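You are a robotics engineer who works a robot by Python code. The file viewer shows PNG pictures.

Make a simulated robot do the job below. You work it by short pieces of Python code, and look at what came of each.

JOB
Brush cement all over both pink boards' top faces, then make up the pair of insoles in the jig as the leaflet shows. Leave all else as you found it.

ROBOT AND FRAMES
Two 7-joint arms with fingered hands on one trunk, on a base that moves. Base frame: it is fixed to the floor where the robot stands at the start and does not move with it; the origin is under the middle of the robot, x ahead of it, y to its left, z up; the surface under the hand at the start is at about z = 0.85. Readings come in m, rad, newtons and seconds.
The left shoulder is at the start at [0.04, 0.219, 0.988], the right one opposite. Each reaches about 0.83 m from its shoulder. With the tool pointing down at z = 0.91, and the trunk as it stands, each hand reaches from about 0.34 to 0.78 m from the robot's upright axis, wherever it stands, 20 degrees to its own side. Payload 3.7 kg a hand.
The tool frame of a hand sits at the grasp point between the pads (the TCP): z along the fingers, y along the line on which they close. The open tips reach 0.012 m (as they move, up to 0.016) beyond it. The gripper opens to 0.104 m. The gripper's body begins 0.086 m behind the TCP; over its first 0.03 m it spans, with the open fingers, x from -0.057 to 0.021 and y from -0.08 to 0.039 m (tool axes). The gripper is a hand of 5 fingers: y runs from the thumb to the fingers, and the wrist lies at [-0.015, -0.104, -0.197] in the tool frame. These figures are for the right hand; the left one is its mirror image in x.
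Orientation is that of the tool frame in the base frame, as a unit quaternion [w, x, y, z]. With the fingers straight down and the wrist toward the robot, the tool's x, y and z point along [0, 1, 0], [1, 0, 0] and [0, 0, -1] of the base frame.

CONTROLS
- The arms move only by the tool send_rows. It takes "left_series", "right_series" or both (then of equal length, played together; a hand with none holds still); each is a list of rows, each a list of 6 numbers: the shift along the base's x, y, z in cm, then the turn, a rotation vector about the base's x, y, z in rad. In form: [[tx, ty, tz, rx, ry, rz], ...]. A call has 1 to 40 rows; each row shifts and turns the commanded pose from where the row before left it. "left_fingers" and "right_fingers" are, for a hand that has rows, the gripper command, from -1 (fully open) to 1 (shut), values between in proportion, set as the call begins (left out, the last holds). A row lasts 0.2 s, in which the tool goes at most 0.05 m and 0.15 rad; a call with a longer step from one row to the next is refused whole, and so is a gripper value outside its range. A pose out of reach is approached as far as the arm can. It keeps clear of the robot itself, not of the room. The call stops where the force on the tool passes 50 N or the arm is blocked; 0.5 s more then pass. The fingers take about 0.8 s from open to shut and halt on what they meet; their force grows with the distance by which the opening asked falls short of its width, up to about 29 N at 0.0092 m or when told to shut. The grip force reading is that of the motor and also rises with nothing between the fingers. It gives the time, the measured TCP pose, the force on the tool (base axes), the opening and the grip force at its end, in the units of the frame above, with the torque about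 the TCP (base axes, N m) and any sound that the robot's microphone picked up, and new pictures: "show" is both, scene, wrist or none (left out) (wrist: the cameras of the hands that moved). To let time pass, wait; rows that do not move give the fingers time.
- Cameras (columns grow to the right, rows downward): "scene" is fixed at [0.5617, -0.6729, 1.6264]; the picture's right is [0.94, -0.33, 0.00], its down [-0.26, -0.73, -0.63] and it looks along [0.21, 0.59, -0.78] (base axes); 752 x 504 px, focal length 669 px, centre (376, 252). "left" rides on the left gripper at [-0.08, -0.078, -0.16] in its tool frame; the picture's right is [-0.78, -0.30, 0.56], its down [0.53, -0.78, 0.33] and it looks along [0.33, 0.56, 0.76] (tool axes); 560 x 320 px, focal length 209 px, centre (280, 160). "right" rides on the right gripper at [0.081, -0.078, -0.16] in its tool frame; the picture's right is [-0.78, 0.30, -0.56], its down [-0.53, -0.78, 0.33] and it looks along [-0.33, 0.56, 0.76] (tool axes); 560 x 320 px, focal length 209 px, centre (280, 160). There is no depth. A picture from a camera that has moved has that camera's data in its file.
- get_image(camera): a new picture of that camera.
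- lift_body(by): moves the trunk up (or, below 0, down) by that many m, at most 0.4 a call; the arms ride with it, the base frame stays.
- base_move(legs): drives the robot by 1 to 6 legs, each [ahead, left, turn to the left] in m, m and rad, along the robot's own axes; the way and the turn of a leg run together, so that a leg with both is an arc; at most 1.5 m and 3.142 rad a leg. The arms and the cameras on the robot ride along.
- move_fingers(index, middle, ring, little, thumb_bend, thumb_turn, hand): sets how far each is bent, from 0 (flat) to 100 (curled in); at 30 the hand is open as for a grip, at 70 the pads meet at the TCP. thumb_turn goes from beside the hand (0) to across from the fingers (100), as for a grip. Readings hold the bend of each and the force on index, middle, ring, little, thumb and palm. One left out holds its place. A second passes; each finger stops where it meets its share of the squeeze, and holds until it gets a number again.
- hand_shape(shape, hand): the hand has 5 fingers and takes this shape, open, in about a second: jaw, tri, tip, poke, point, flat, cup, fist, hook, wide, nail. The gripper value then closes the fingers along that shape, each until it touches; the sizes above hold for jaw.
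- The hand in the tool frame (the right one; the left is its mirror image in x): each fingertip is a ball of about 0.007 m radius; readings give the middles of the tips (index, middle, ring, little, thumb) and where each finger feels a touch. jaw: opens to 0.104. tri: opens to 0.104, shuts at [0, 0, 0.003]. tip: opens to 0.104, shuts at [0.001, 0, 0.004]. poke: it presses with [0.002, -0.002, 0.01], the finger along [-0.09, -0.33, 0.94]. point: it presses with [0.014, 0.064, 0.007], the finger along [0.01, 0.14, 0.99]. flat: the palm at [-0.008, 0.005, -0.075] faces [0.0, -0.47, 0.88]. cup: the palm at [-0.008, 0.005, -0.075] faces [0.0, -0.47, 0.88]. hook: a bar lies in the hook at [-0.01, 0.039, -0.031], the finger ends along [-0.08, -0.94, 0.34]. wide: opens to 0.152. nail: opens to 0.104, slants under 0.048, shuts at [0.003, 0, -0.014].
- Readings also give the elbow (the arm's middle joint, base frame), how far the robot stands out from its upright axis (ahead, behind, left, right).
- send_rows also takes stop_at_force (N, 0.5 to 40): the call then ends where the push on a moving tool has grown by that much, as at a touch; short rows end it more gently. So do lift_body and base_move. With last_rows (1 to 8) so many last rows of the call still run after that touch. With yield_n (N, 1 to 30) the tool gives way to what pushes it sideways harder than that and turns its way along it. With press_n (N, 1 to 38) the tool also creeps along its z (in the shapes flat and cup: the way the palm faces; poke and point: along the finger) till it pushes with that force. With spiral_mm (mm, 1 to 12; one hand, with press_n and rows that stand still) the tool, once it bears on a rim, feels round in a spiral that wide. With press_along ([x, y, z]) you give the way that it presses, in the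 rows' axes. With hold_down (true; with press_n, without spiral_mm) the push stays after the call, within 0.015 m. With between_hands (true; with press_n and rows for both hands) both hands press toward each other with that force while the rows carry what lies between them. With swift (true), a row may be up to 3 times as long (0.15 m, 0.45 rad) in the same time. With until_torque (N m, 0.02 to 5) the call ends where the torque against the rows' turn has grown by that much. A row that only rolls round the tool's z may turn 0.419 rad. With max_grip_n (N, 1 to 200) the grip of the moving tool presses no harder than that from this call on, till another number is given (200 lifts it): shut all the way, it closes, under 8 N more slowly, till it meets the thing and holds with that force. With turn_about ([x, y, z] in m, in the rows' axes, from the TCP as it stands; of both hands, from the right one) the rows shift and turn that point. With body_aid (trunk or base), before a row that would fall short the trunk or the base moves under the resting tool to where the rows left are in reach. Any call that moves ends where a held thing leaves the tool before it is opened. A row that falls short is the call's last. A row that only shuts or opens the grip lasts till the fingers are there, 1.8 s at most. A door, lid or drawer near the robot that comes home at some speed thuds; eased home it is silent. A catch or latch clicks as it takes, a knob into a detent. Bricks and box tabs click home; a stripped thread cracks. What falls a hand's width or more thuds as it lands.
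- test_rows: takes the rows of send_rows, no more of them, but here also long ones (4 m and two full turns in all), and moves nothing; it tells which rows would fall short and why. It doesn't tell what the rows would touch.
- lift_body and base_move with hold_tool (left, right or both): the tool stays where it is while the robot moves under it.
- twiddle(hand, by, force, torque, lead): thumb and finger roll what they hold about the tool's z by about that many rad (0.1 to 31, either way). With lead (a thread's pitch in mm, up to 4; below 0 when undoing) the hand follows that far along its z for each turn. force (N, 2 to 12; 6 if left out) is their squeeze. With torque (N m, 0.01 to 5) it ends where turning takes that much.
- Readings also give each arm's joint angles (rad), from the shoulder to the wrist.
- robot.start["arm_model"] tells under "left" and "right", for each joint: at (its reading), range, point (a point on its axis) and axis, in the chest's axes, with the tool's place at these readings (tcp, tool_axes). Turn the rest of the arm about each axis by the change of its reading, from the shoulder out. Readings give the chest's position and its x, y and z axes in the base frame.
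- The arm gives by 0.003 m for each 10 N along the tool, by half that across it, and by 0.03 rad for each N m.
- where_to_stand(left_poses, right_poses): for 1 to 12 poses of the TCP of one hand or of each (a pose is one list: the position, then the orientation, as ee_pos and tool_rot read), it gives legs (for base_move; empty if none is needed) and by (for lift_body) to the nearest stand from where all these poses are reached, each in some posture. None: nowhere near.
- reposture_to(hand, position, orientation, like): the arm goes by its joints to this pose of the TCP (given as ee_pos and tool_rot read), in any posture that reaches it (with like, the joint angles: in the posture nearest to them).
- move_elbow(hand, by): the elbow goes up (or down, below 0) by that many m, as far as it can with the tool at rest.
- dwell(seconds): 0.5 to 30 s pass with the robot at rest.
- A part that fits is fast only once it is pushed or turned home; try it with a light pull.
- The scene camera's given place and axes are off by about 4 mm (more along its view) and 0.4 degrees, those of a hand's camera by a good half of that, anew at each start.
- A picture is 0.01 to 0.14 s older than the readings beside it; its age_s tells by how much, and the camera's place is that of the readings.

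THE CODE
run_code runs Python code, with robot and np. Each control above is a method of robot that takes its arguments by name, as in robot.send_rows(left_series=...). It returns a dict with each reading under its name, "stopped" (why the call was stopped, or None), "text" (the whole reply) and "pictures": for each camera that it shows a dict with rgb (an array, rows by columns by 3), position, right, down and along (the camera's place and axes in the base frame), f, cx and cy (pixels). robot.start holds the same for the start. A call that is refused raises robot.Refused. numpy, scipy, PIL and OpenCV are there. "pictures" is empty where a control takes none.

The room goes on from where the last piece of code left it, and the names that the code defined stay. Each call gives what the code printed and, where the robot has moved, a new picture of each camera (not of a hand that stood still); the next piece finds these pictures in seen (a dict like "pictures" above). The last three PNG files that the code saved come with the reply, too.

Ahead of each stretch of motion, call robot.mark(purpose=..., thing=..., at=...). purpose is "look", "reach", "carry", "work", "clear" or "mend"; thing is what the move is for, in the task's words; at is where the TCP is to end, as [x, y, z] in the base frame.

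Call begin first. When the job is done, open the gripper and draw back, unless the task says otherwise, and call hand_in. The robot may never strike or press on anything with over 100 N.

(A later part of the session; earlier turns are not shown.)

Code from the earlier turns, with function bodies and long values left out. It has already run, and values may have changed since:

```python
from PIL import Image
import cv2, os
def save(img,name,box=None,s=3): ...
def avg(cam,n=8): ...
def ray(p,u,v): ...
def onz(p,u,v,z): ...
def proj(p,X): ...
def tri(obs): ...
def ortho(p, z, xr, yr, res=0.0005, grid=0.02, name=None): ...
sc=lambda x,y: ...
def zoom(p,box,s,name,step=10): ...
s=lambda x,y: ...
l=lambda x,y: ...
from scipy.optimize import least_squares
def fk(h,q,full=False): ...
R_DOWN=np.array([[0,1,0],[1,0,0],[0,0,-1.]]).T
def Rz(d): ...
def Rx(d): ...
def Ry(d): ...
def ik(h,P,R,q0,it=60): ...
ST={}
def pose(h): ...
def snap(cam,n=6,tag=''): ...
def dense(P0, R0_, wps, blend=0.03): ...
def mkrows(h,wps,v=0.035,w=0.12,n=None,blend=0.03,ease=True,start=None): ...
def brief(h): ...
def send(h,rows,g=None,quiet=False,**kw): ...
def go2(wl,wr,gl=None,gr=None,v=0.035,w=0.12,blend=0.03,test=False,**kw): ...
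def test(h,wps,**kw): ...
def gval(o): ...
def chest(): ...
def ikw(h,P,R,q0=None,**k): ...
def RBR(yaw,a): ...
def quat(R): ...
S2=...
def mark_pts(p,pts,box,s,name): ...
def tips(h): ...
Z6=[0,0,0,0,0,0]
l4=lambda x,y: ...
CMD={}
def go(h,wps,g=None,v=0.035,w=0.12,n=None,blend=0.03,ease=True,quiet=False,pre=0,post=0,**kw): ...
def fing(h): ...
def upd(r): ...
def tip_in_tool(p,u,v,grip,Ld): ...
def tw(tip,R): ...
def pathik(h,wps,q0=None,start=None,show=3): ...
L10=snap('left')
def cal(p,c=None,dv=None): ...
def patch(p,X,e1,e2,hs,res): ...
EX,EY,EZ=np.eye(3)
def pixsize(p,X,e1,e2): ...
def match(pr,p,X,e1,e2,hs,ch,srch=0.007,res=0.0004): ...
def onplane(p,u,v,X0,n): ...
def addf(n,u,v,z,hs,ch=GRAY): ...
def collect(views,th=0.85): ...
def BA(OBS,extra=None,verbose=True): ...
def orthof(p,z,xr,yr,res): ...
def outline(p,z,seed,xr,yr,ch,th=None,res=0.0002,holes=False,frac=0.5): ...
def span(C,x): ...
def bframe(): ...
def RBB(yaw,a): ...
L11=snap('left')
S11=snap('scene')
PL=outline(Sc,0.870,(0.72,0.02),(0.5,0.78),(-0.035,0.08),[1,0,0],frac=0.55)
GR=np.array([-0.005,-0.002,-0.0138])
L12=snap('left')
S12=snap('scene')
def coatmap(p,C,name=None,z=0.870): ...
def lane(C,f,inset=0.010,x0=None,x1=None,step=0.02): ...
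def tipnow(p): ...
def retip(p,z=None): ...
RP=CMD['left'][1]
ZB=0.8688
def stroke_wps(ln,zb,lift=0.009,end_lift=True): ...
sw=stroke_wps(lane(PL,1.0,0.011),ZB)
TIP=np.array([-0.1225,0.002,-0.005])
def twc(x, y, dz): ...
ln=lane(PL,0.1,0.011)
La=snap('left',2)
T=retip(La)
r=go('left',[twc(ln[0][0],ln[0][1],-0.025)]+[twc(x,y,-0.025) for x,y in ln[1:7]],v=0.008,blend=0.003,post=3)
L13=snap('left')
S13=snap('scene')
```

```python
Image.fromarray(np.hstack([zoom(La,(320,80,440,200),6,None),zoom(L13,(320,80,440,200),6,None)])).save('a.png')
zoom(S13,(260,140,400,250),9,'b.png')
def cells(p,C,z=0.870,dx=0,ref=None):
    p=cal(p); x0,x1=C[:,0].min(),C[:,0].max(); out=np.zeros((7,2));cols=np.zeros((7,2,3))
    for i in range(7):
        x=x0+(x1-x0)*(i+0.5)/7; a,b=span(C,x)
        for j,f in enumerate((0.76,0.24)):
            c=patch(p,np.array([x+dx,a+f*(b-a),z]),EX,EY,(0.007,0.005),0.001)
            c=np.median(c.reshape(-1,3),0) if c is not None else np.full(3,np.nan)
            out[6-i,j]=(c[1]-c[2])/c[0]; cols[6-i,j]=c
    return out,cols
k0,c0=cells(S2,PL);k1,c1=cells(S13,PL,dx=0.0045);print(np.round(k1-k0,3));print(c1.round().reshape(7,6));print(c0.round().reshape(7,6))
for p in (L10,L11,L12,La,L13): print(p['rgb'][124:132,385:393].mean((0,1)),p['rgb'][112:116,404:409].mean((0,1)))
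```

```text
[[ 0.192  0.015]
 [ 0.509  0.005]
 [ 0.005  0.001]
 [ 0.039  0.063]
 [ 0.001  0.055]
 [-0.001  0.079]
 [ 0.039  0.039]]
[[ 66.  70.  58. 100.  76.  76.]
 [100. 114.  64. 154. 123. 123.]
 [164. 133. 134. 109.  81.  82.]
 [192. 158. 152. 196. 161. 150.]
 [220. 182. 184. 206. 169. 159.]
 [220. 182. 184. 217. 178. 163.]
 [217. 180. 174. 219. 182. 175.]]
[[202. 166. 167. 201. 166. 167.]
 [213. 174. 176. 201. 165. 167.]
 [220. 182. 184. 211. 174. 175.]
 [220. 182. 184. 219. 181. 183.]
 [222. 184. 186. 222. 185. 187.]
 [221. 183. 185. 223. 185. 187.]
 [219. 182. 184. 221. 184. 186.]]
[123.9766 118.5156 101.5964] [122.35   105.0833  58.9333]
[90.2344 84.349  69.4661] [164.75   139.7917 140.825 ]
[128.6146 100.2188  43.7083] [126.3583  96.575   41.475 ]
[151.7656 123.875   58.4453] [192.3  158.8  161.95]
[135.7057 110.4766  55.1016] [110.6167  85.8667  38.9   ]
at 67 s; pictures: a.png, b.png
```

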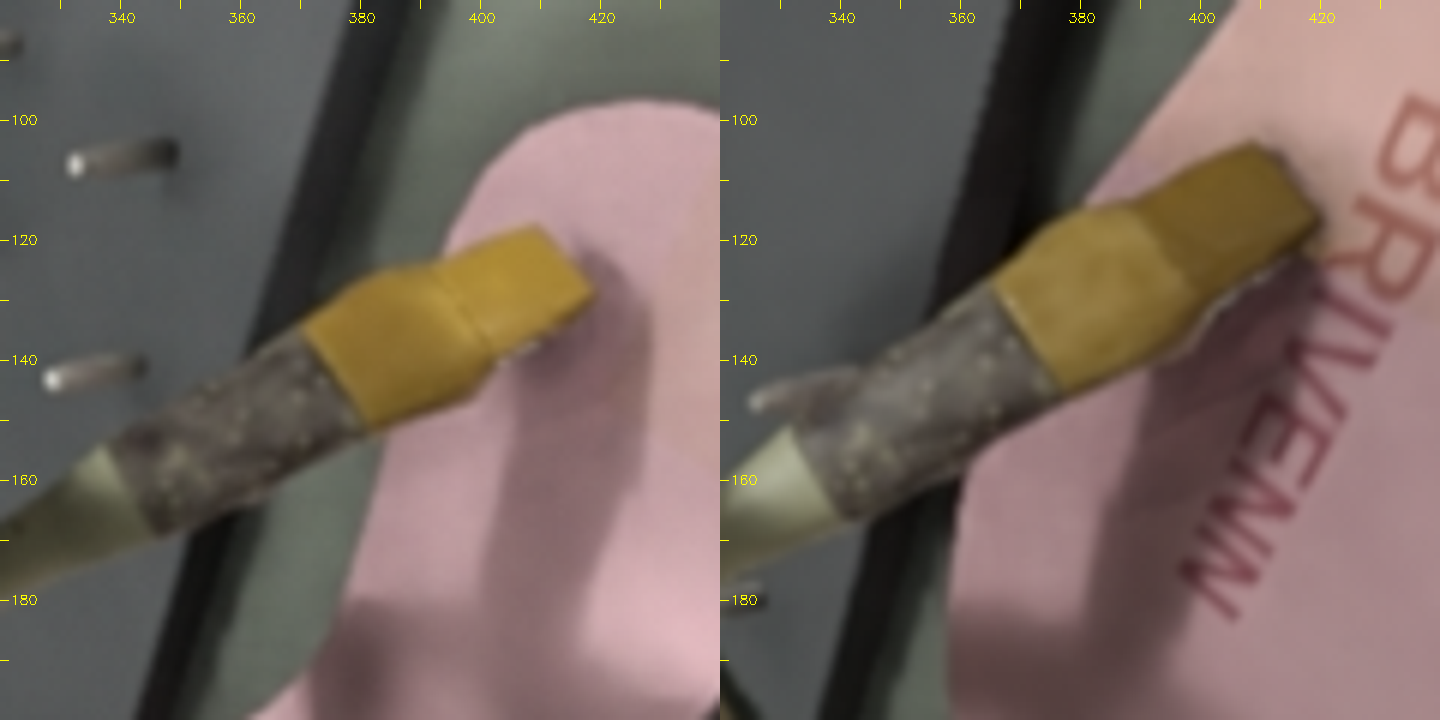

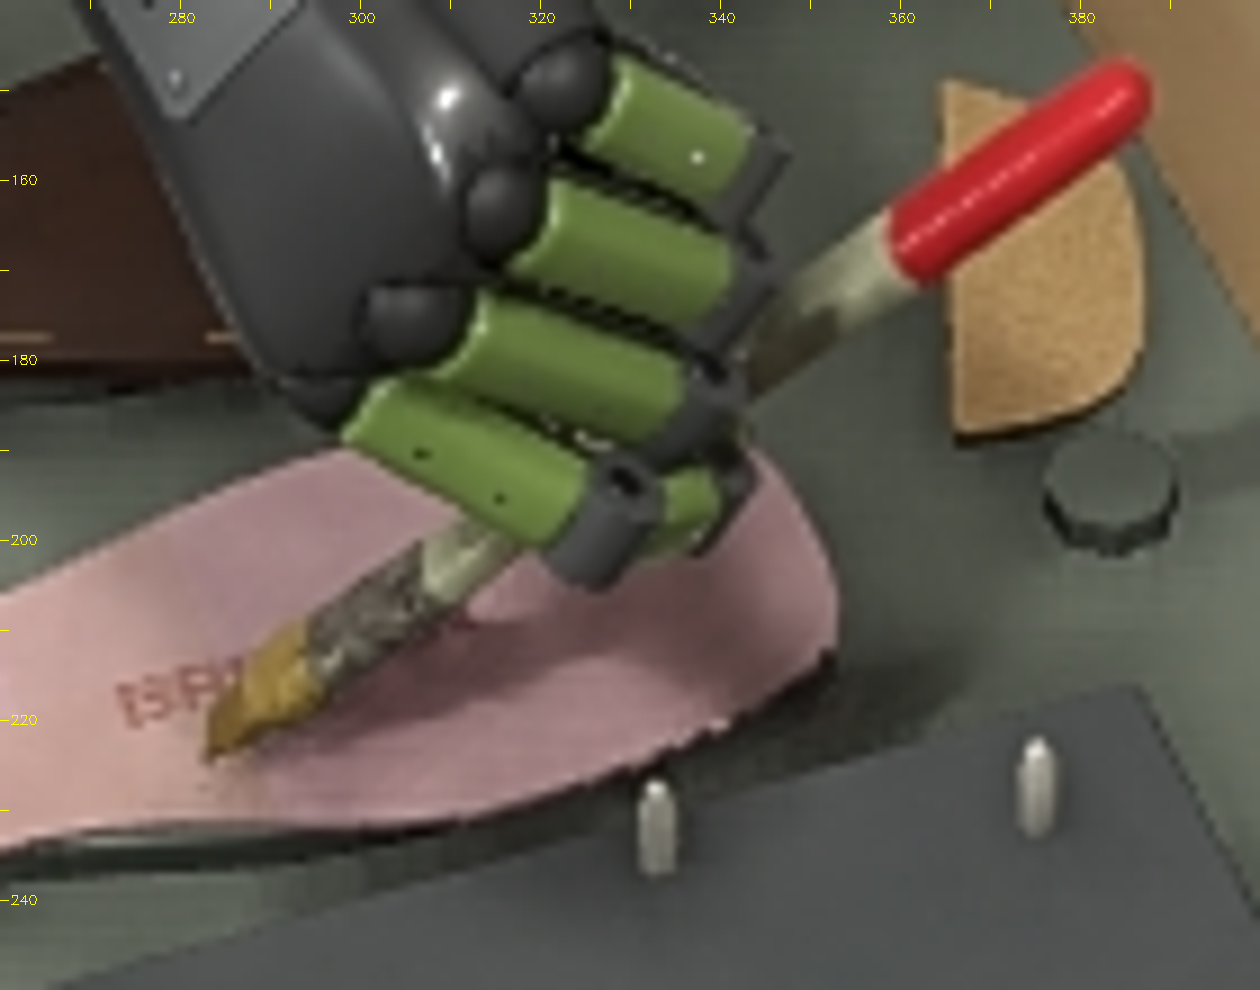

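```python
def amber(p,X,rad):
    im=p['rgb']; u0,v0=proj(p,X); V,U=np.mgrid[:im.shape[0],:im.shape[1]]
    m=((im[...,1]-im[...,2])/(im[...,0]+5)>0.27)&(im[...,0]>1.05*im[...,1])&(im[...,0]>45)&(np.hypot(U-u0,V-v0)<rad)
    n,lab,st,ce=cv2.connectedComponentsWithStats(m.astype(np.uint8)); k=1+np.argmax(st[1:,4]); return ce[k]+0.5,st[k,4]
def brushtip(Lp,Sp):
    Lp=cal(Lp);Sp=cal(Sp); X0=Lp['tcp']+Lp['R']@np.array([-0.108,0,-0.012])
    a,na=amber(Lp,X0,32);b,nb=amber(Sp,X0,16); X,res=tri([(Lp,*a),(Sp,*b)]); c=Lp['R'].T@(X-Lp['tcp'])
    d=(c-GR)/np.linalg.norm(c-GR); return c+d*0.0155,np.abs(res).max(),na,nb
print(brushtip(L11,S11),brushtip(L12,S12),brushtip(L13,S13),sep='\n')
def fit2d(C,D,x0=(0,0,0)):
    from scipy.spatial import cKDTree
    c=C.mean(0); T=cKDTree(C)
    def f(x):
        R2=Rz(-x[2]*1000)[:2,:2]; return T.query((D-c-x[:2])@R2.T+c)[0]
    s=least_squares(f,np.array(x0,float)*[1,1,1e-3],loss='cauchy',f_scale=0.0005,x_scale=0.001,diff_step=None)
    return np.array([s.x[0],s.x[1],s.x[2]*1000]),np.median(f(s.x))
def boardshift(Sp,C):
    xr=(C[:,0].min()-0.015,C[:,0].max()+0.025);yr=(C[:,1].min()-0.008,C[:,1].max()+0.012)
    x=C[:,0].min()+0.04;a,b=span(C,x)
    D=outline(cal(Sp),0.870,(x,(a+b)/2),xr,yr,[1,-0.6,0],frac=0.5)[::4]
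    best=min((fit2d(C,D,(dx,0.0001,0.1)) for dx in(0.0005,0.006,0.014)),key=lambda t:t[1]); return best
print(boardshift(S12,PL),boardshift(S13,PL))
r=go('left',[twc(x+0.004,y,-0.025) for x,y in ln[7:]]+[tw((ln[-1][0]+0.004,ln[-1][1]+0.003,0.878),RP)],v=0.010,blend=0.003);fing('left')
L14=snap('left');S14=snap('scene');print(brushtip(L14,S14));sh=boardshift(S14,PL);print(sh)
k1,c1=cells(S14,PL,dx=sh[0][0]);print(np.round(k1-k0,3))
coatmap(S14,PL,'a.png');
```

```text
(array([-0.1238,  0.0109, -0.0105]), np.float64(0.8), np.int32(940), np.int32(84))
(array([-0.1225, -0.0001, -0.0173]), np.float64(1.2), np.int32(995), np.int32(97))
(array([-0.1194, -0.0033, -0.0227]), np.float64(1.2), np.int32(1152), np.int32(84))
(array([ 0.0002, -0.0001,  0.0284]), np.float64(0.0002847137443398926)) (array([0.0045, 0.0005, 0.4662]), np.float64(0.00045598806967709986))
t70.7 stop: None left P[ 0.8307 -0.0177  0.9642] F[-1.2  0.5 -0.7] open 0.0063 grip 22.1 ff[19.9, 0.0, 0.0, 0.0, 19.2, 0.0] q[ 1.39  0.81 -1.22  1.56  1.78 -0.83 -1.48]
  tips [-0.0041, 0.0092, -0.0147] [0.0093, -0.0011, -0.0585] [-0.0042, -0.014, -0.0148] touch [[-0.0028, 0.0052, -0.012], None, None, None, [-0.0023, -0.009, -0.0118]]
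(array([-0.1198,  0.0048, -0.0086]), np.float64(1.7), np.int32(960), np.int32(78))
(array([ 0.0229, -0.0016,  4.5744]), np.float64(0.00023594462764021094))
[[ 0.003  0.014]
 [ 0.002  0.063]
 [ 0.002  0.066]
 [ 0.037  0.06 ]
 [ 0.002  0.057]
 [-0.001  0.077]
 [ 0.037  0.041]]
at 71 s; pictures: scene, left, a.png
```

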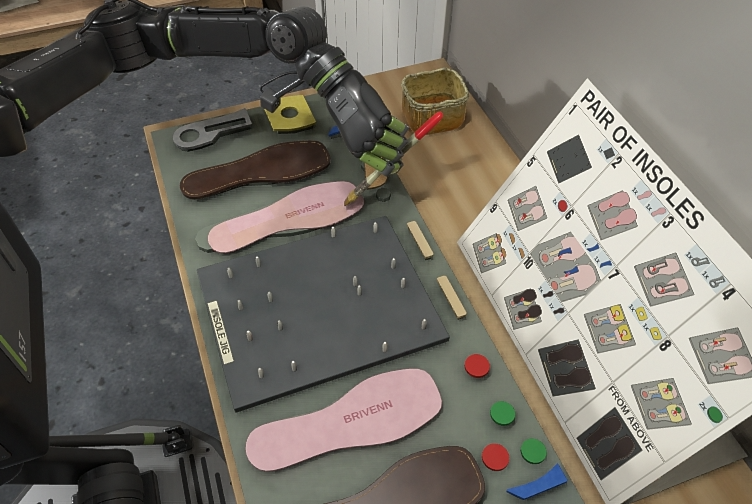

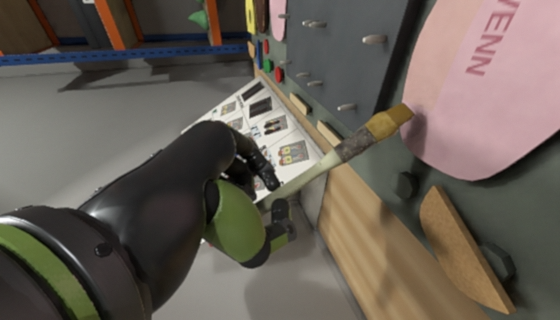

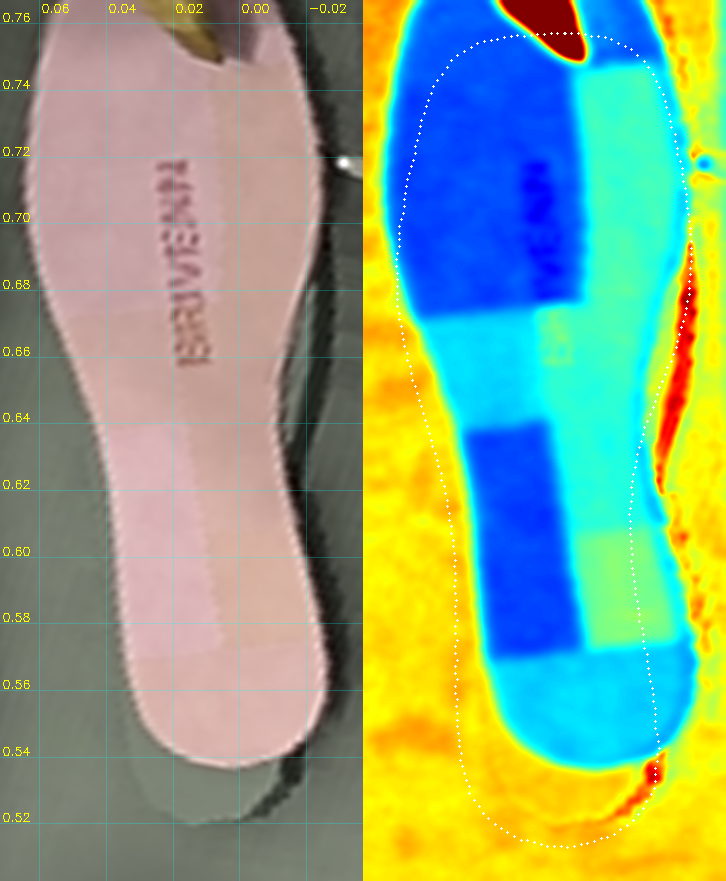

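```python
robot.mark(purpose='reach',thing='left pink board, to hold it still',at=[0.50,-0.06,0.94])
r=upd(robot.move_fingers(hand='right',index=5,middle=100,ring=100,little=100,thumb_bend=35,thumb_turn=15))
print(r['stopped'],ST['right_fingertips'],ST['right_bend'],ST['right_shape'],ST['right_finger forces'])
R3=snap('right'); save(R3['rgb'],'a.png',None,2.5)
```

```text
None [[0.0102, 0.0779, -0.0069], [-0.0102, 0.009, -0.0057], [-0.0268, 0.0068, -0.0034], [-0.0421, 0.0103, -0.0092], [0.0484, -0.0533, -0.0068]] [15.0, 72.0, 71.0, 68.0, 34.0, 67.0] fingers [0.1, 0.0, 0.0, 0.0, 0.0, 0.1]
at 72 s; pictures: scene, right, a.png
```

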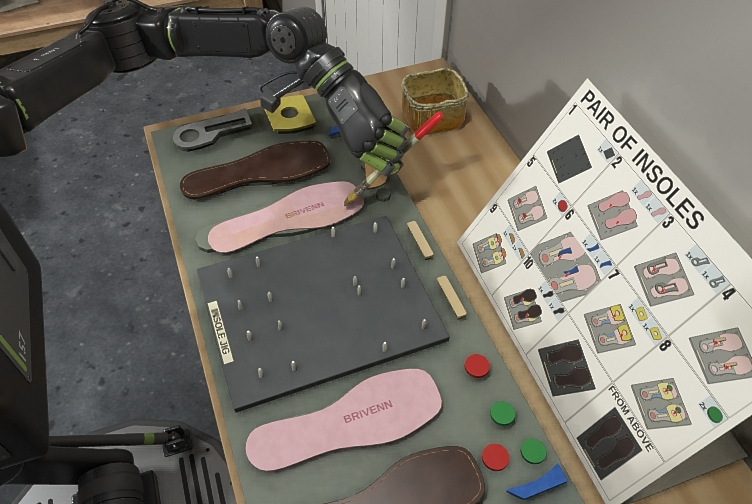

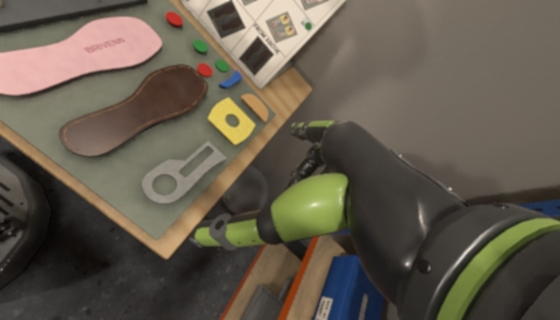

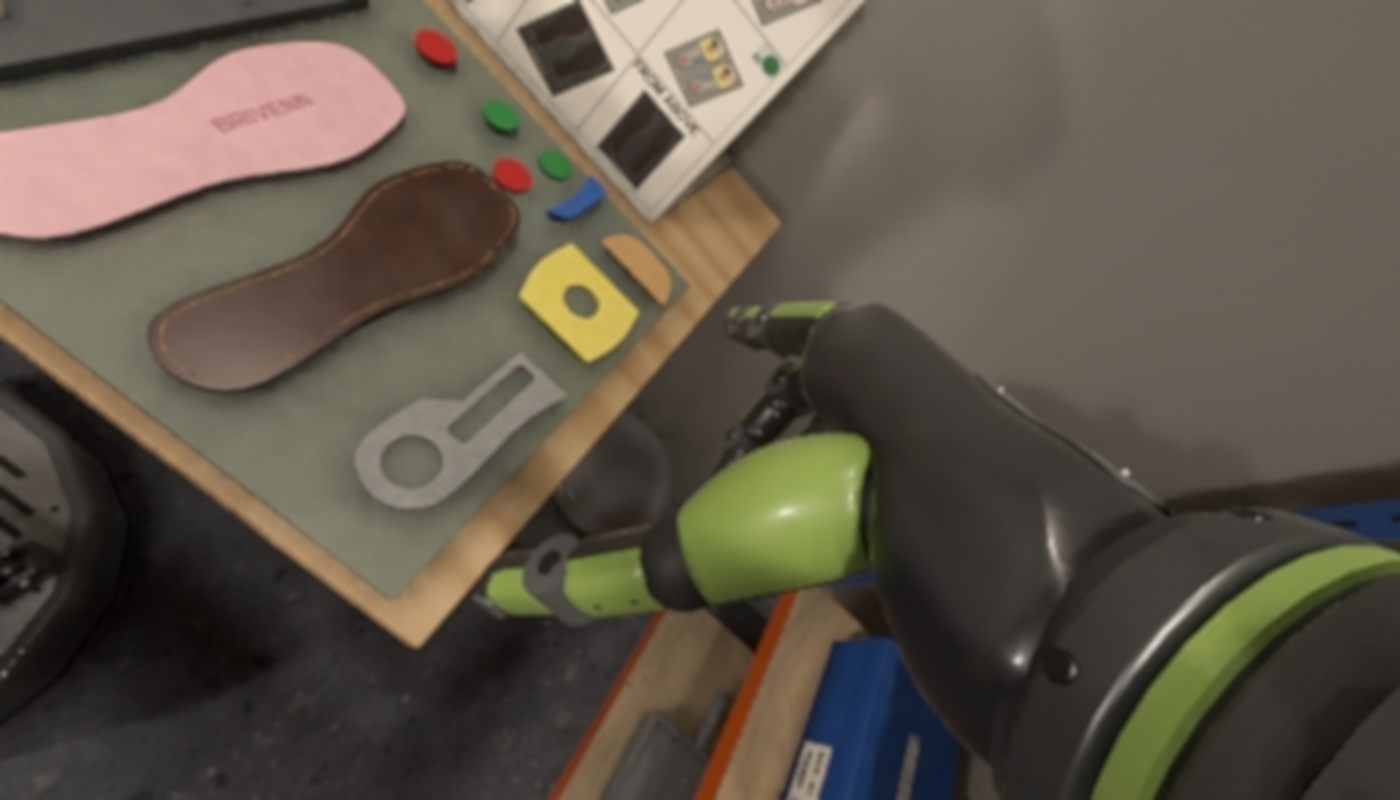

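```python
r=upd(robot.dwell(seconds=0.5));print(ST['right_fingertips'],ST['right_bend'],r['left_mean force'])
```

```text
[[0.0105, 0.0833, -0.0113], [-0.0093, -0.0103, -0.0221], [-0.024, -0.0125, -0.0188], [-0.0353, -0.0098, -0.0187], [0.0693, -0.0501, -0.0189]] [11.0, 82.0, 80.0, 77.0, 35.0, 55.0] [-0.07, 0.39, -0.38]
at 72 s; pictures: scene, right
```

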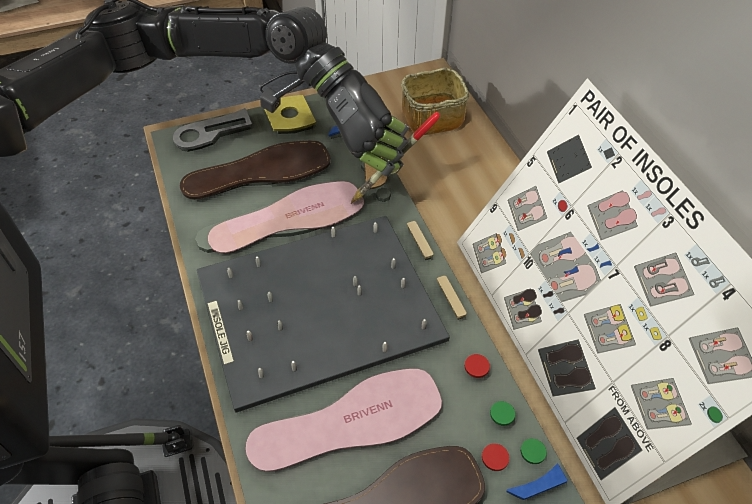

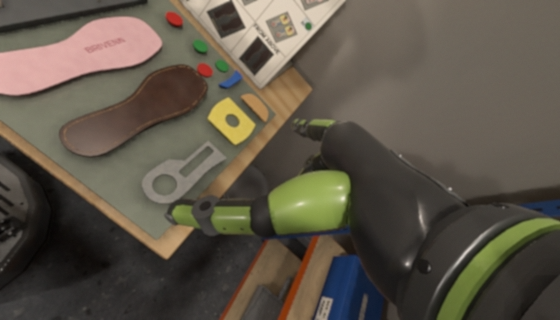

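```python
def caps(a,b,r,n=6): return np.c_[np.linspace(a,b,n),np.full(n,r)]
def handmodel(h,extra):
    m=[caps((x,0.027,-0.085),(x,-0.03,-0.122),0.016) for x in(0.008,-0.016,-0.042)]
    m+=[caps((x,0.028,-0.08),(x,0.022,-0.026),0.011) for x in(-0.011,-0.029,-0.046)]
    m+=[caps((x,0.022,-0.026),(x,-0.008,-0.04),0.010,3) for x in(-0.011,-0.029,-0.046)]
    m+=[caps((-0.015,-0.04,-0.125),(-0.015,-0.075,-0.16),0.04,3),caps((-0.015,-0.104,-0.197),(-0.015,-0.104,-0.197),0.055,1),caps((0.081,-0.078,-0.16),(0.05,-0.09,-0.17),0.024,2)]+extra
    m=np.vstack(m)
    if h=='left': m[:,0]*=-1
    return m
ML=handmodel('left',[caps((0.01,0.03,-0.08),(0.005,0.042,-0.035),0.011),caps((0.005,0.042,-0.035),(0.004,0.01,-0.013),0.009),caps((0.01,-0.04,-0.09),(0.002,-0.04,-0.015),0.016),caps((0.002,-0.04,-0.015),(0.002,-0.014,-0.014),0.01)])
IT=np.array([0.011,0.091,-0.019])
MR=handmodel('right',[caps((0.012,0.03,-0.082),IT,0.009,8),caps((0.02,-0.03,-0.10),(0.10,-0.03,-0.06),0.014)])
def place(M,P,R): return np.c_[P+M[:,:3]@R.T,M[:,3]]
def mind(A,B): return (np.linalg.norm(A[:,None,:3]-B[None,:,:3],axis=2)-A[:,None,3]-B[None,:,3]).min()
def RH(yaw,phi,roll): return Rz(yaw)@Ry(phi)@Rx(roll)@R_DOWN
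def evalhold(F,starts,RPl,yaw,phi,roll):
    R=RH(yaw,phi,roll); P=F-R@IT; B=place(MR,P,R)
    dl=min(mind(place(ML,np.array([x,y,0.87])-RPl@np.array([-0.122,0,-0.02]),RPl),B) for x,y in starts)
    far=np.linalg.norm(B[:,:3]-F,axis=1)>0.04; gz=(B[far,2]-B[far,3]).min()-0.892
    ch=(B[:,0]-B[:,3]).min()-0.36
    return dl,gz,ch,P,R
F=np.array([0.548,0.004,0.877]); res=[]
for la,ly in[(50,-103),(42,-100),(42,-90)]:
  res=[]
  for yaw in range(0,91,15):
    for phi in(10,20,30):
        for roll in(-40,-25,-10,5,20):
            dl,gz,ch,P,R=evalhold(F,[(0.56,-0.008),(0.56,0.02),(0.58,-0.008)],RBB(ly,la),yaw,phi,roll)
            res.append((min(dl,gz+0.02,ch),dl,gz,ch,yaw,phi,roll))
  res.sort(reverse=True);print(la,ly);print(np.array(res[:5]))
```

```text
50 -103
[[  0.0253   0.0253   0.0102   0.0651  15.      30.       5.    ]
 [  0.0195   0.044   -0.0005   0.0246  15.      20.       5.    ]
 [  0.0195   0.0318  -0.0005   0.0412  30.      20.       5.    ]
 [  0.0194   0.0194  -0.0005   0.0452  45.      20.       5.    ]
 [  0.0191   0.0191   0.0178   0.0553  15.      30.     -10.    ]]
42 -100
[[  0.0345   0.0345   0.0178   0.0553  15.      30.     -10.    ]
 [  0.0302   0.0358   0.0102   0.0651  15.      30.       5.    ]
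 [  0.0272   0.0272   0.0102   0.0618  30.      30.       5.    ]
 [  0.0234   0.0234   0.0178   0.0454  30.      30.     -10.    ]
 [  0.0196   0.0196   0.0178   0.054    0.      30.     -10.    ]]
42 -90
[[  0.0302   0.0344   0.0102   0.0618  30.      30.       5.    ]
 [  0.0287   0.0287   0.0178   0.0454  30.      30.     -10.    ]
 [  0.0233   0.0233   0.0178   0.0553  15.      30.     -10.    ]
 [  0.02     0.02     0.0102   0.0569  45.      30.       5.    ]
 [  0.0199   0.0199   0.0102   0.0651  15.      30.       5.    ]]
at 72 s; pictures: none, as the robot has not moved
```

```python
def go2(wl,wr,gl=None,gr=None,v=0.035,w=0.12,blend=0.03,test=False,**kw):
    sl=CMD.get('left') or pose('left'); sr=CMD.get('right') or pose('right')
    n=max(len(mkrows('left',wl,v,w,None,blend,start=sl)),len(mkrows('right',wr,v,w,None,blend,start=sr)))
    a=mkrows('left',wl,v,w,n,blend,start=sl);b=mkrows('right',wr,v,w,n,blend,start=sr)
    if test: print(robot.test_rows(left_series=a,right_series=b)['text']); return
    k=dict(left_series=a,right_series=b)
    if gl is not None:k['left_fingers']=float(gl)
    if gr is not None:k['right_fingers']=float(gr)
    r=upd(robot.send_rows(**k,**kw)); print('t%.1f'%r['clock'],'stop:',r['stopped']);print(brief('left'));print(brief('right'))
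    for h,ws,s in(('left',wl,sl),('right',wr,sr)):
        Rl=s[1]
        for w_ in ws:
            if w_[1] is not None: Rl=w_[1]
        CMD[h]=None if r['stopped'] else (np.array(ws[-1][0],float),Rl)
    return r
def test(h,wps,**kw):
    t=robot.test_rows(**{h+'_series':mkrows(h,wps,start=CMD.get(h),**kw)})['text']; print(t.split('\n')[0]); return t
L14=snap('left');S14=snap('scene');bt=brushtip(L14,S14);print(bt);sh=boardshift(S14,PL);print(sh)
def moved(C,s): c=C.mean(0); return (C-c)@Rz(s[2])[:2,:2].T+c+s[:2]
PLn=moved(PL,sh[0]); i=np.argsort(PLn[:,0])[:60]; heel=PLn[i].mean(0);print(heel)
TIP=bt[0]; POT=np.array([0.961,0.170])
RDIP=RBB(-35,72)
RHO=RH(20,28,-5); F=np.array([heel[0]+0.009,heel[1],0.877])
wl=[tw((0.77,0.02,0.905),RP),tw((0.87,0.11,0.945),RBB(-65,62)),tw((*POT,0.95),RDIP),tw((*POT,0.928),RDIP)]
wr=[((0.52,-0.35,1.02),RH(18,12,-2)),(F+[0,-0.02,0.07]-RHO@IT,RHO),(F+[0,0,0.025]-RHO@IT,RHO)]
print(pathik('right',wr,show=6)[2]);print(pathik('left',wl,show=0)[2])
go2(wl,wr,test=True)
```

```text
(array([-0.1176, -0.0058,  0.0058]), np.float64(1.9), np.int32(854), np.int32(52))
(array([ 0.0228, -0.0016,  4.6099]), np.float64(0.00022071732502172088))
[0.5367 0.0027]
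0 [ 0.576  -0.6308  1.0579] e0.000 mg0.52 [ 1.33  1.73 -0.77  1.79  1.83 -1.48 -0.12] [ 0.23 -0.68  1.1 ]
6 [ 0.5355 -0.4278  1.0305] e0.000 mg0.18 [ 1.43  1.35 -0.7   2.33  1.74 -1.76  0.68] [ 0.35 -0.67  1.08]
12 [ 0.497  -0.2248  1.0001] e0.000 mg0.18 [ 2.03  0.6  -1.42  2.33  1.81 -1.6   1.4 ] [ 0.51 -0.53  1.2 ]
18 [ 0.4666 -0.0452  0.9416] e0.000 mg0.32 [ 2.06 -0.09 -1.64  1.88  1.85 -1.4   1.53] [ 0.54 -0.32  1.23]
19 [ 0.4666 -0.0395  0.9289] e0.000 mg0.29 [ 2.04 -0.11 -1.66  1.87  1.82 -1.38  1.55] [ 0.54 -0.31  1.22]
(np.float64(6.567858455296879e-16), np.float64(0.09278302656940696))
(np.float64(3.638966216834673e-16), np.float64(0.9733879871907629))
every row is in reach
left fingertips at the last pose, as now bent (base frame): [[0.99, 0.193, 1.037], [0.961, 0.172, 1.07], [0.96, 0.175, 1.086], [0.958, 0.178, 1.099], [0.972, 0.206, 1.038]]
right fingertips at the last pose, as now bent (base frame): [[0.536, -0.002, 0.898], [0.471, -0.045, 0.952], [0.473, -0.06, 0.952], [0.48, -0.07, 0.952], [0.407, 0.015, 0.962]]
at 72 s; pictures: scene
```

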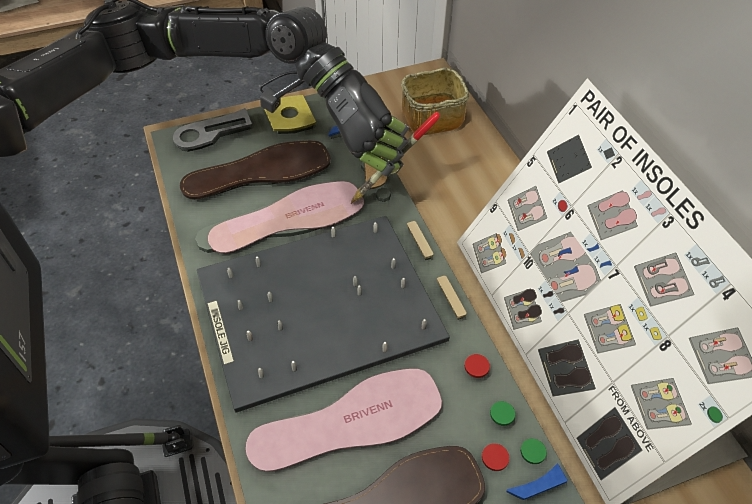

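```python
robot.mark(purpose='reach',thing='left pink board (right finger holds it), brush to the cement pot',at=list(map(float,F-RHO@IT)))
r=go2(wl,wr,v=0.035,w=0.11)
print(ST['right_fingertips'],ST['right_bend'],tips('right')[0])
L15=snap('left');R15=snap('right');S15=snap('scene')
try: print(brushtip(L15,S15))
except Exception as e: print(e)
mark_pts(cal(R15),[tips('right')[0],(*F[:2],0.87)],(140,0,460,240),4,'a.png');zoom(L15,(260,20,540,260),4,'b.png');
```

```text
t77.6 stop: None
left P[0.99   0.2095 1.0347] F[ 0.   0.1 -0.9] open 0.0052 grip 22.1 ff[22.8, 0.1, 0.0, 0.0, 20.5, 0.1] q[ 1.61  0.6  -1.43  1.05  0.6  -0.86 -0.23]
right P[ 0.4679 -0.0382  0.9268] F[-0.1  0.1 -0.1] open 0.1441 grip 0.0 ff[0.0, 0.1, 0.0, 0.0, 0.1, 0.1] q[ 1.91 -0.1  -1.57  1.88  1.73 -1.52  1.58]
[[0.0112, 0.0914, -0.0188], [-0.0095, -0.0071, -0.0576], [-0.0237, -0.01, -0.0621], [-0.0357, -0.0102, -0.0669], [0.1007, -0.0332, -0.0582]] [4.0, 100.0, 100.0, 100.0, 34.0, 17.0] [0.5471 0.0045 0.8997]
(array([-0.1279,  0.0006, -0.0023]), np.float64(0.2), np.int32(2368), np.int32(720))
at 78 s; pictures: scene, right, left, a.png, b.png
```

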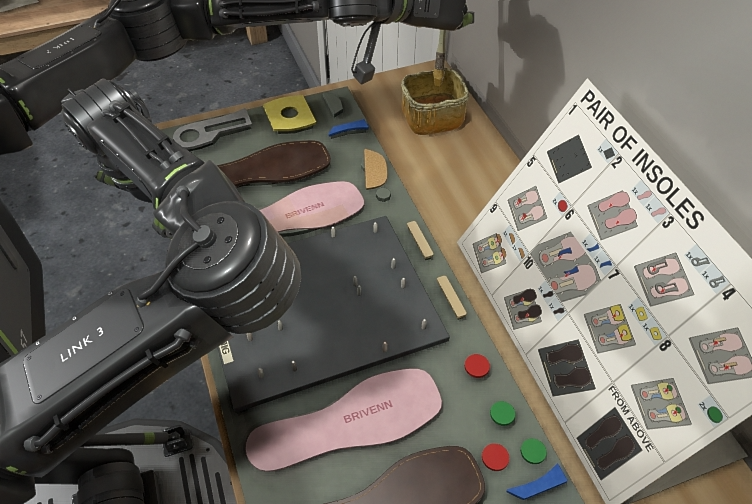

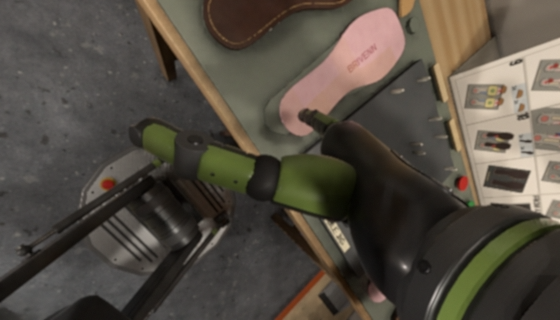

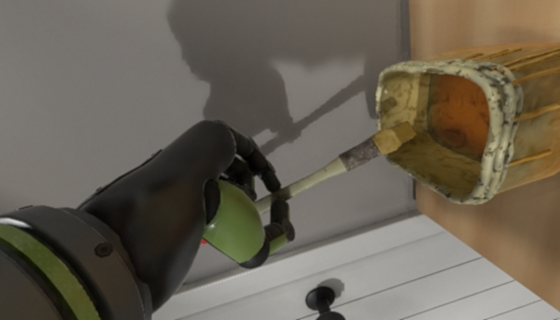

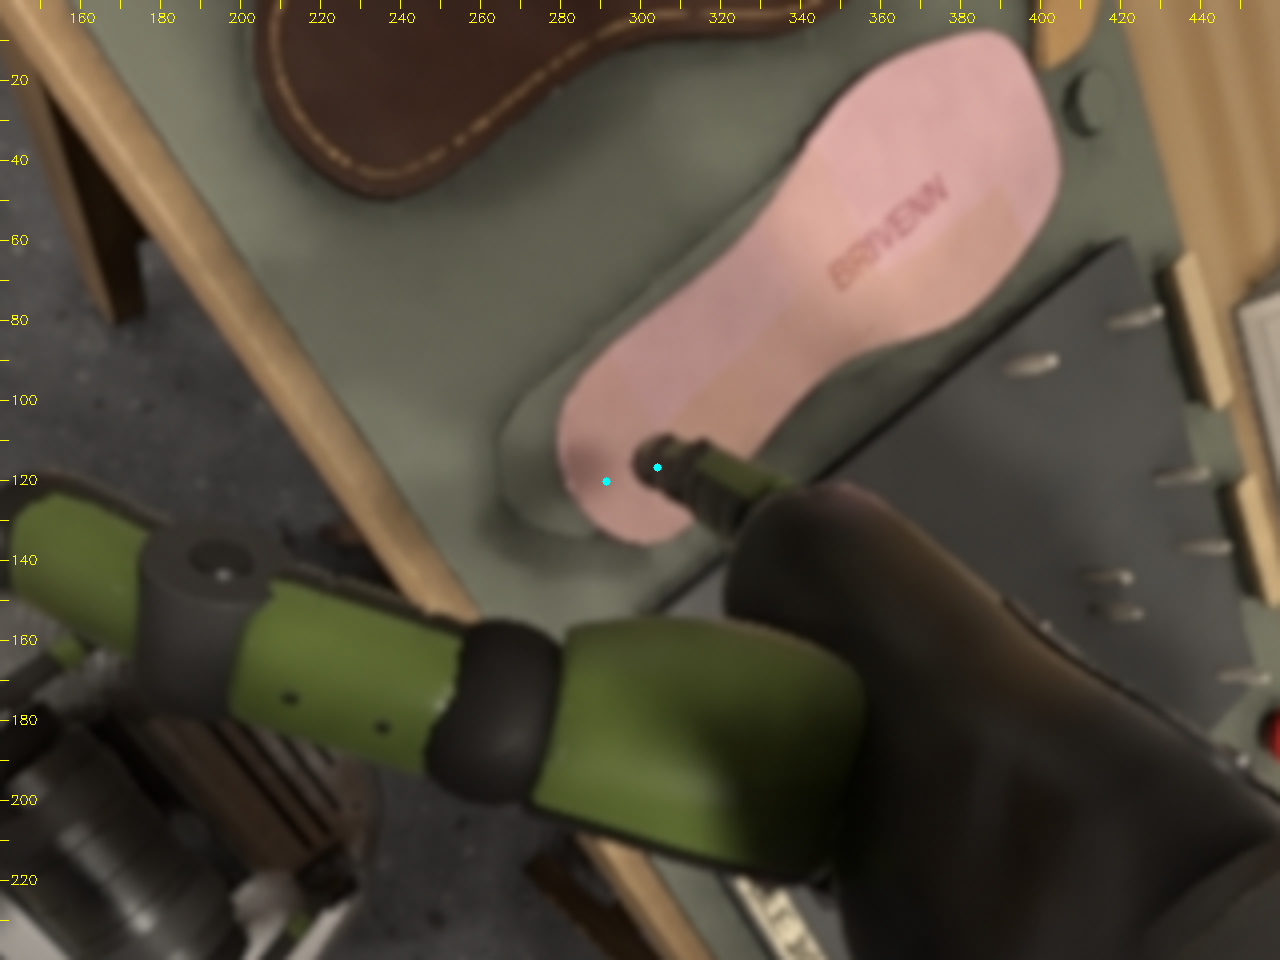

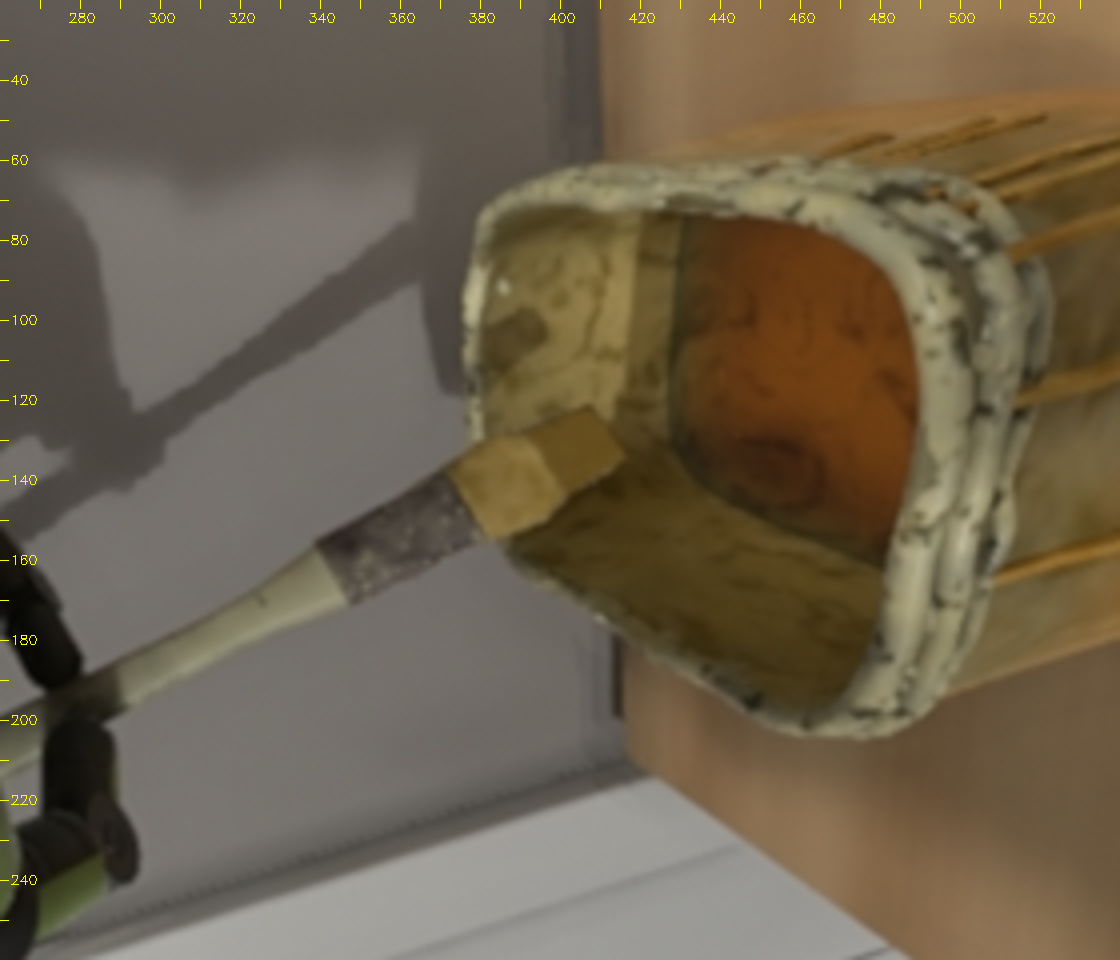

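```python
X,res=tri([(cal(L15),411.3,127.7),(cal(S15),439.5,79.5)]);P,R=pose('left');print(X,res,R.T@(X-P))
zoom(S15,(400,20,480,120),8,'b.png')
robot.mark(purpose='work',thing='left pink board, held down at the heel',at=list(map(float,F-RHO@IT)))
go('right',[(F+[0,0,0.002]-RHO@IT,RHO)],v=0.012)
r=send('right',[Z6]*6,press_n=4,press_along=[0,0,-1],hold_down=True);CMD['right']=None
print(r['right_mean force'],tips('right')[0],ST['right_touch'],ST['right_fingertips'][0])
R15=snap('right');mark_pts(cal(R15),[tips('right')[0],(*F[:2],0.87)],(140,0,460,240),4,'a.png');
```

```text
[0.9692 0.171  0.928 ] [array([-7.8,  4.3]), array([-0.9,  3.5])] [-0.1147  0.0002  0.0118]
t78.6 stop: None right P[ 0.4652 -0.0389  0.9058] F[-0.2  0.1 -0.3] open 0.1441 grip 0.1 ff[0.1, 0.0, 0.0, 0.0, 0.0, 0.0] q[ 1.88 -0.11 -1.61  1.9   1.68 -1.49  1.6 ]
t80.3 stop: None right P[ 0.4674 -0.0398  0.9018] F[1.6 0.6 3.9] open 0.1440 grip 1.9 ff[4.2, 0.0, 0.1, 0.0, 0.1, 0.1] q[ 1.87 -0.11 -1.62  1.91  1.66 -1.48  1.61]
[0.02, 0.26, 1.59] [0.5466 0.0019 0.8748] [[0.0112, 0.0929, -0.0139], None, None, None, None] [0.0103, 0.0912, -0.0179]
at 80 s; pictures: scene, right, b.png, a.png
```

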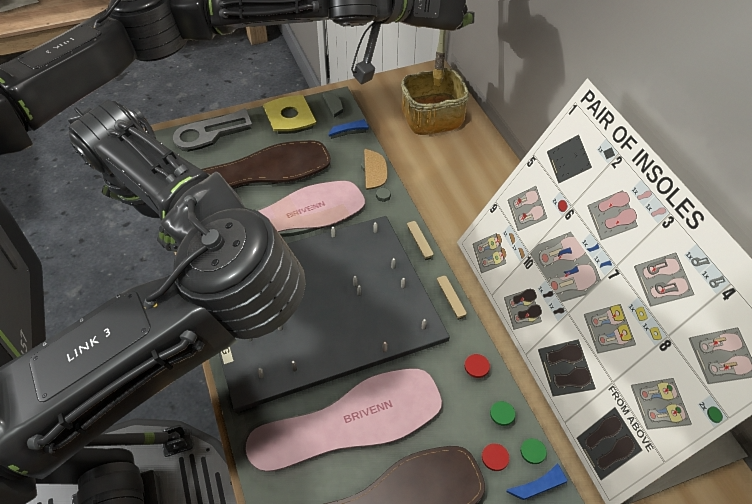

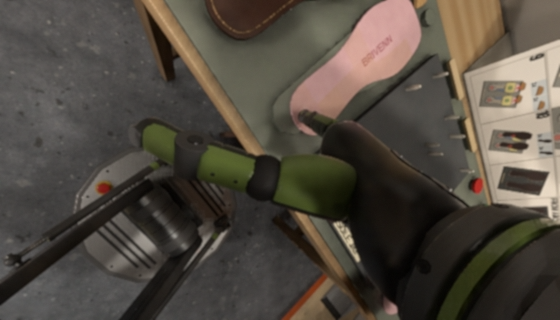

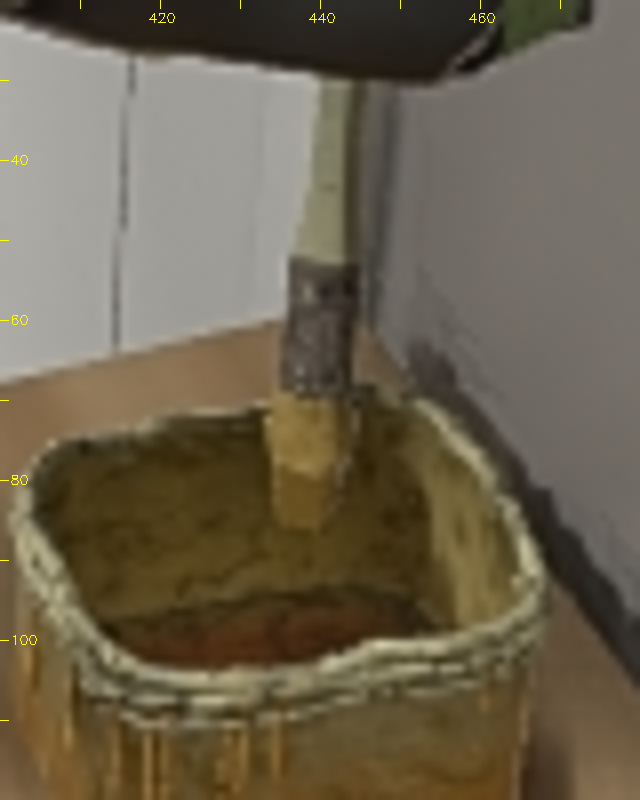

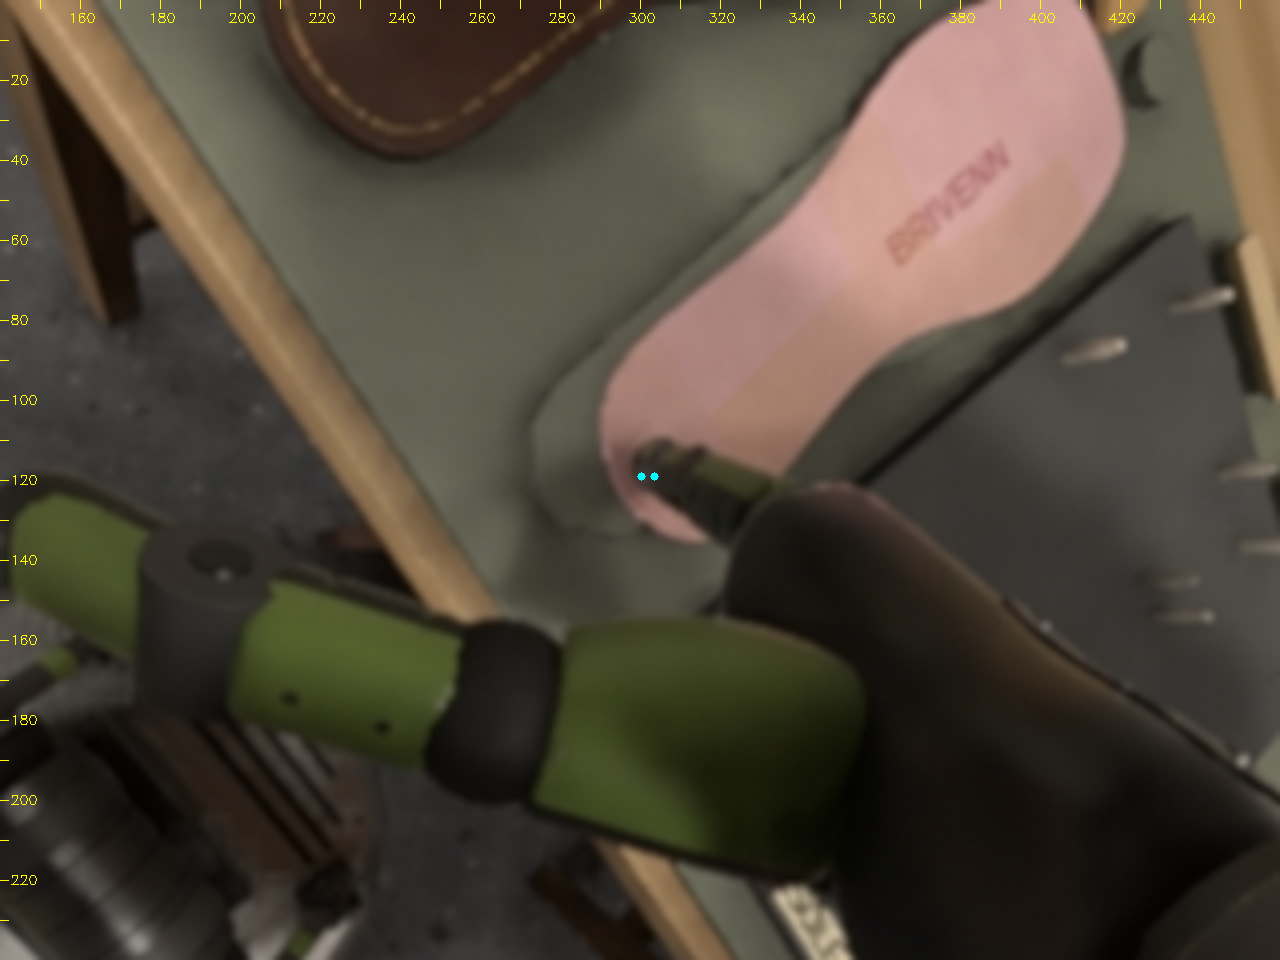

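```python
X,res=tri([(cal(L15),411.3,127.7),(cal(S15),437.3,86)]);P,R=pose('left');TIP=R.T@(X-P);print(X,res,TIP)
RDIP=CMD['left'][1]
robot.mark(purpose='work',thing='brush, dipped in the cement pot',at=list(map(float,tw((*POT,0.871),RDIP)[0])))
go('left',[tw((*POT,0.871),RDIP)],v=0.02,post=1)
go('left',[tw((*POT,0.935),RDIP)],v=0.025);fing('left')
L16=snap('left',3);S16=snap('scene',3)
zoom(L16,(260,20,540,260),3,'a.png');zoom(S16,(400,20,480,140),6,'b.png')
print(brief('right'))
```

```text
[0.9659 0.1681 0.9243] [array([-0.4,  0.2]), array([-0. ,  0.2])] [-0.12   -0.001   0.0096]
t81.8 stop: None left P[0.9845 0.211  0.9802] F[ 0.5 -0.9 -0.1] open 0.0035 grip 21.6 ff[22.6, 0.0, 0.0, 0.0, 22.2, 0.0] q[ 1.51  0.63 -1.43  1.11  0.48 -0.83 -0.12]
t83.4 stop: None left P[0.9825 0.2107 1.0447] F[-0.4 -0.5 -0.3] open 0.0035 grip 22.4 ff[22.4, 0.1, 0.0, 0.0, 22.2, 0.0] q[ 1.63  0.62 -1.43  1.08  0.61 -0.89 -0.24]
  tips [-0.0036, 0.0087, -0.0145] [0.0093, -0.0011, -0.0585] [-0.0023, -0.0133, -0.0139] touch [[-0.0029, 0.0051, -0.0115], None, None, None, [0.0004, -0.0091, -0.007]]
right P[ 0.4685 -0.0373  0.9002] F[0.8 0.2 5.3] open 0.1444 grip 2.3 ff[4.9, 0.0, 0.0, 0.0, 0.0, 0.0] q[ 1.87 -0.11 -1.62  1.91  1.66 -1.48  1.61]
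at 83 s; pictures: scene, left, a.png, b.png
```

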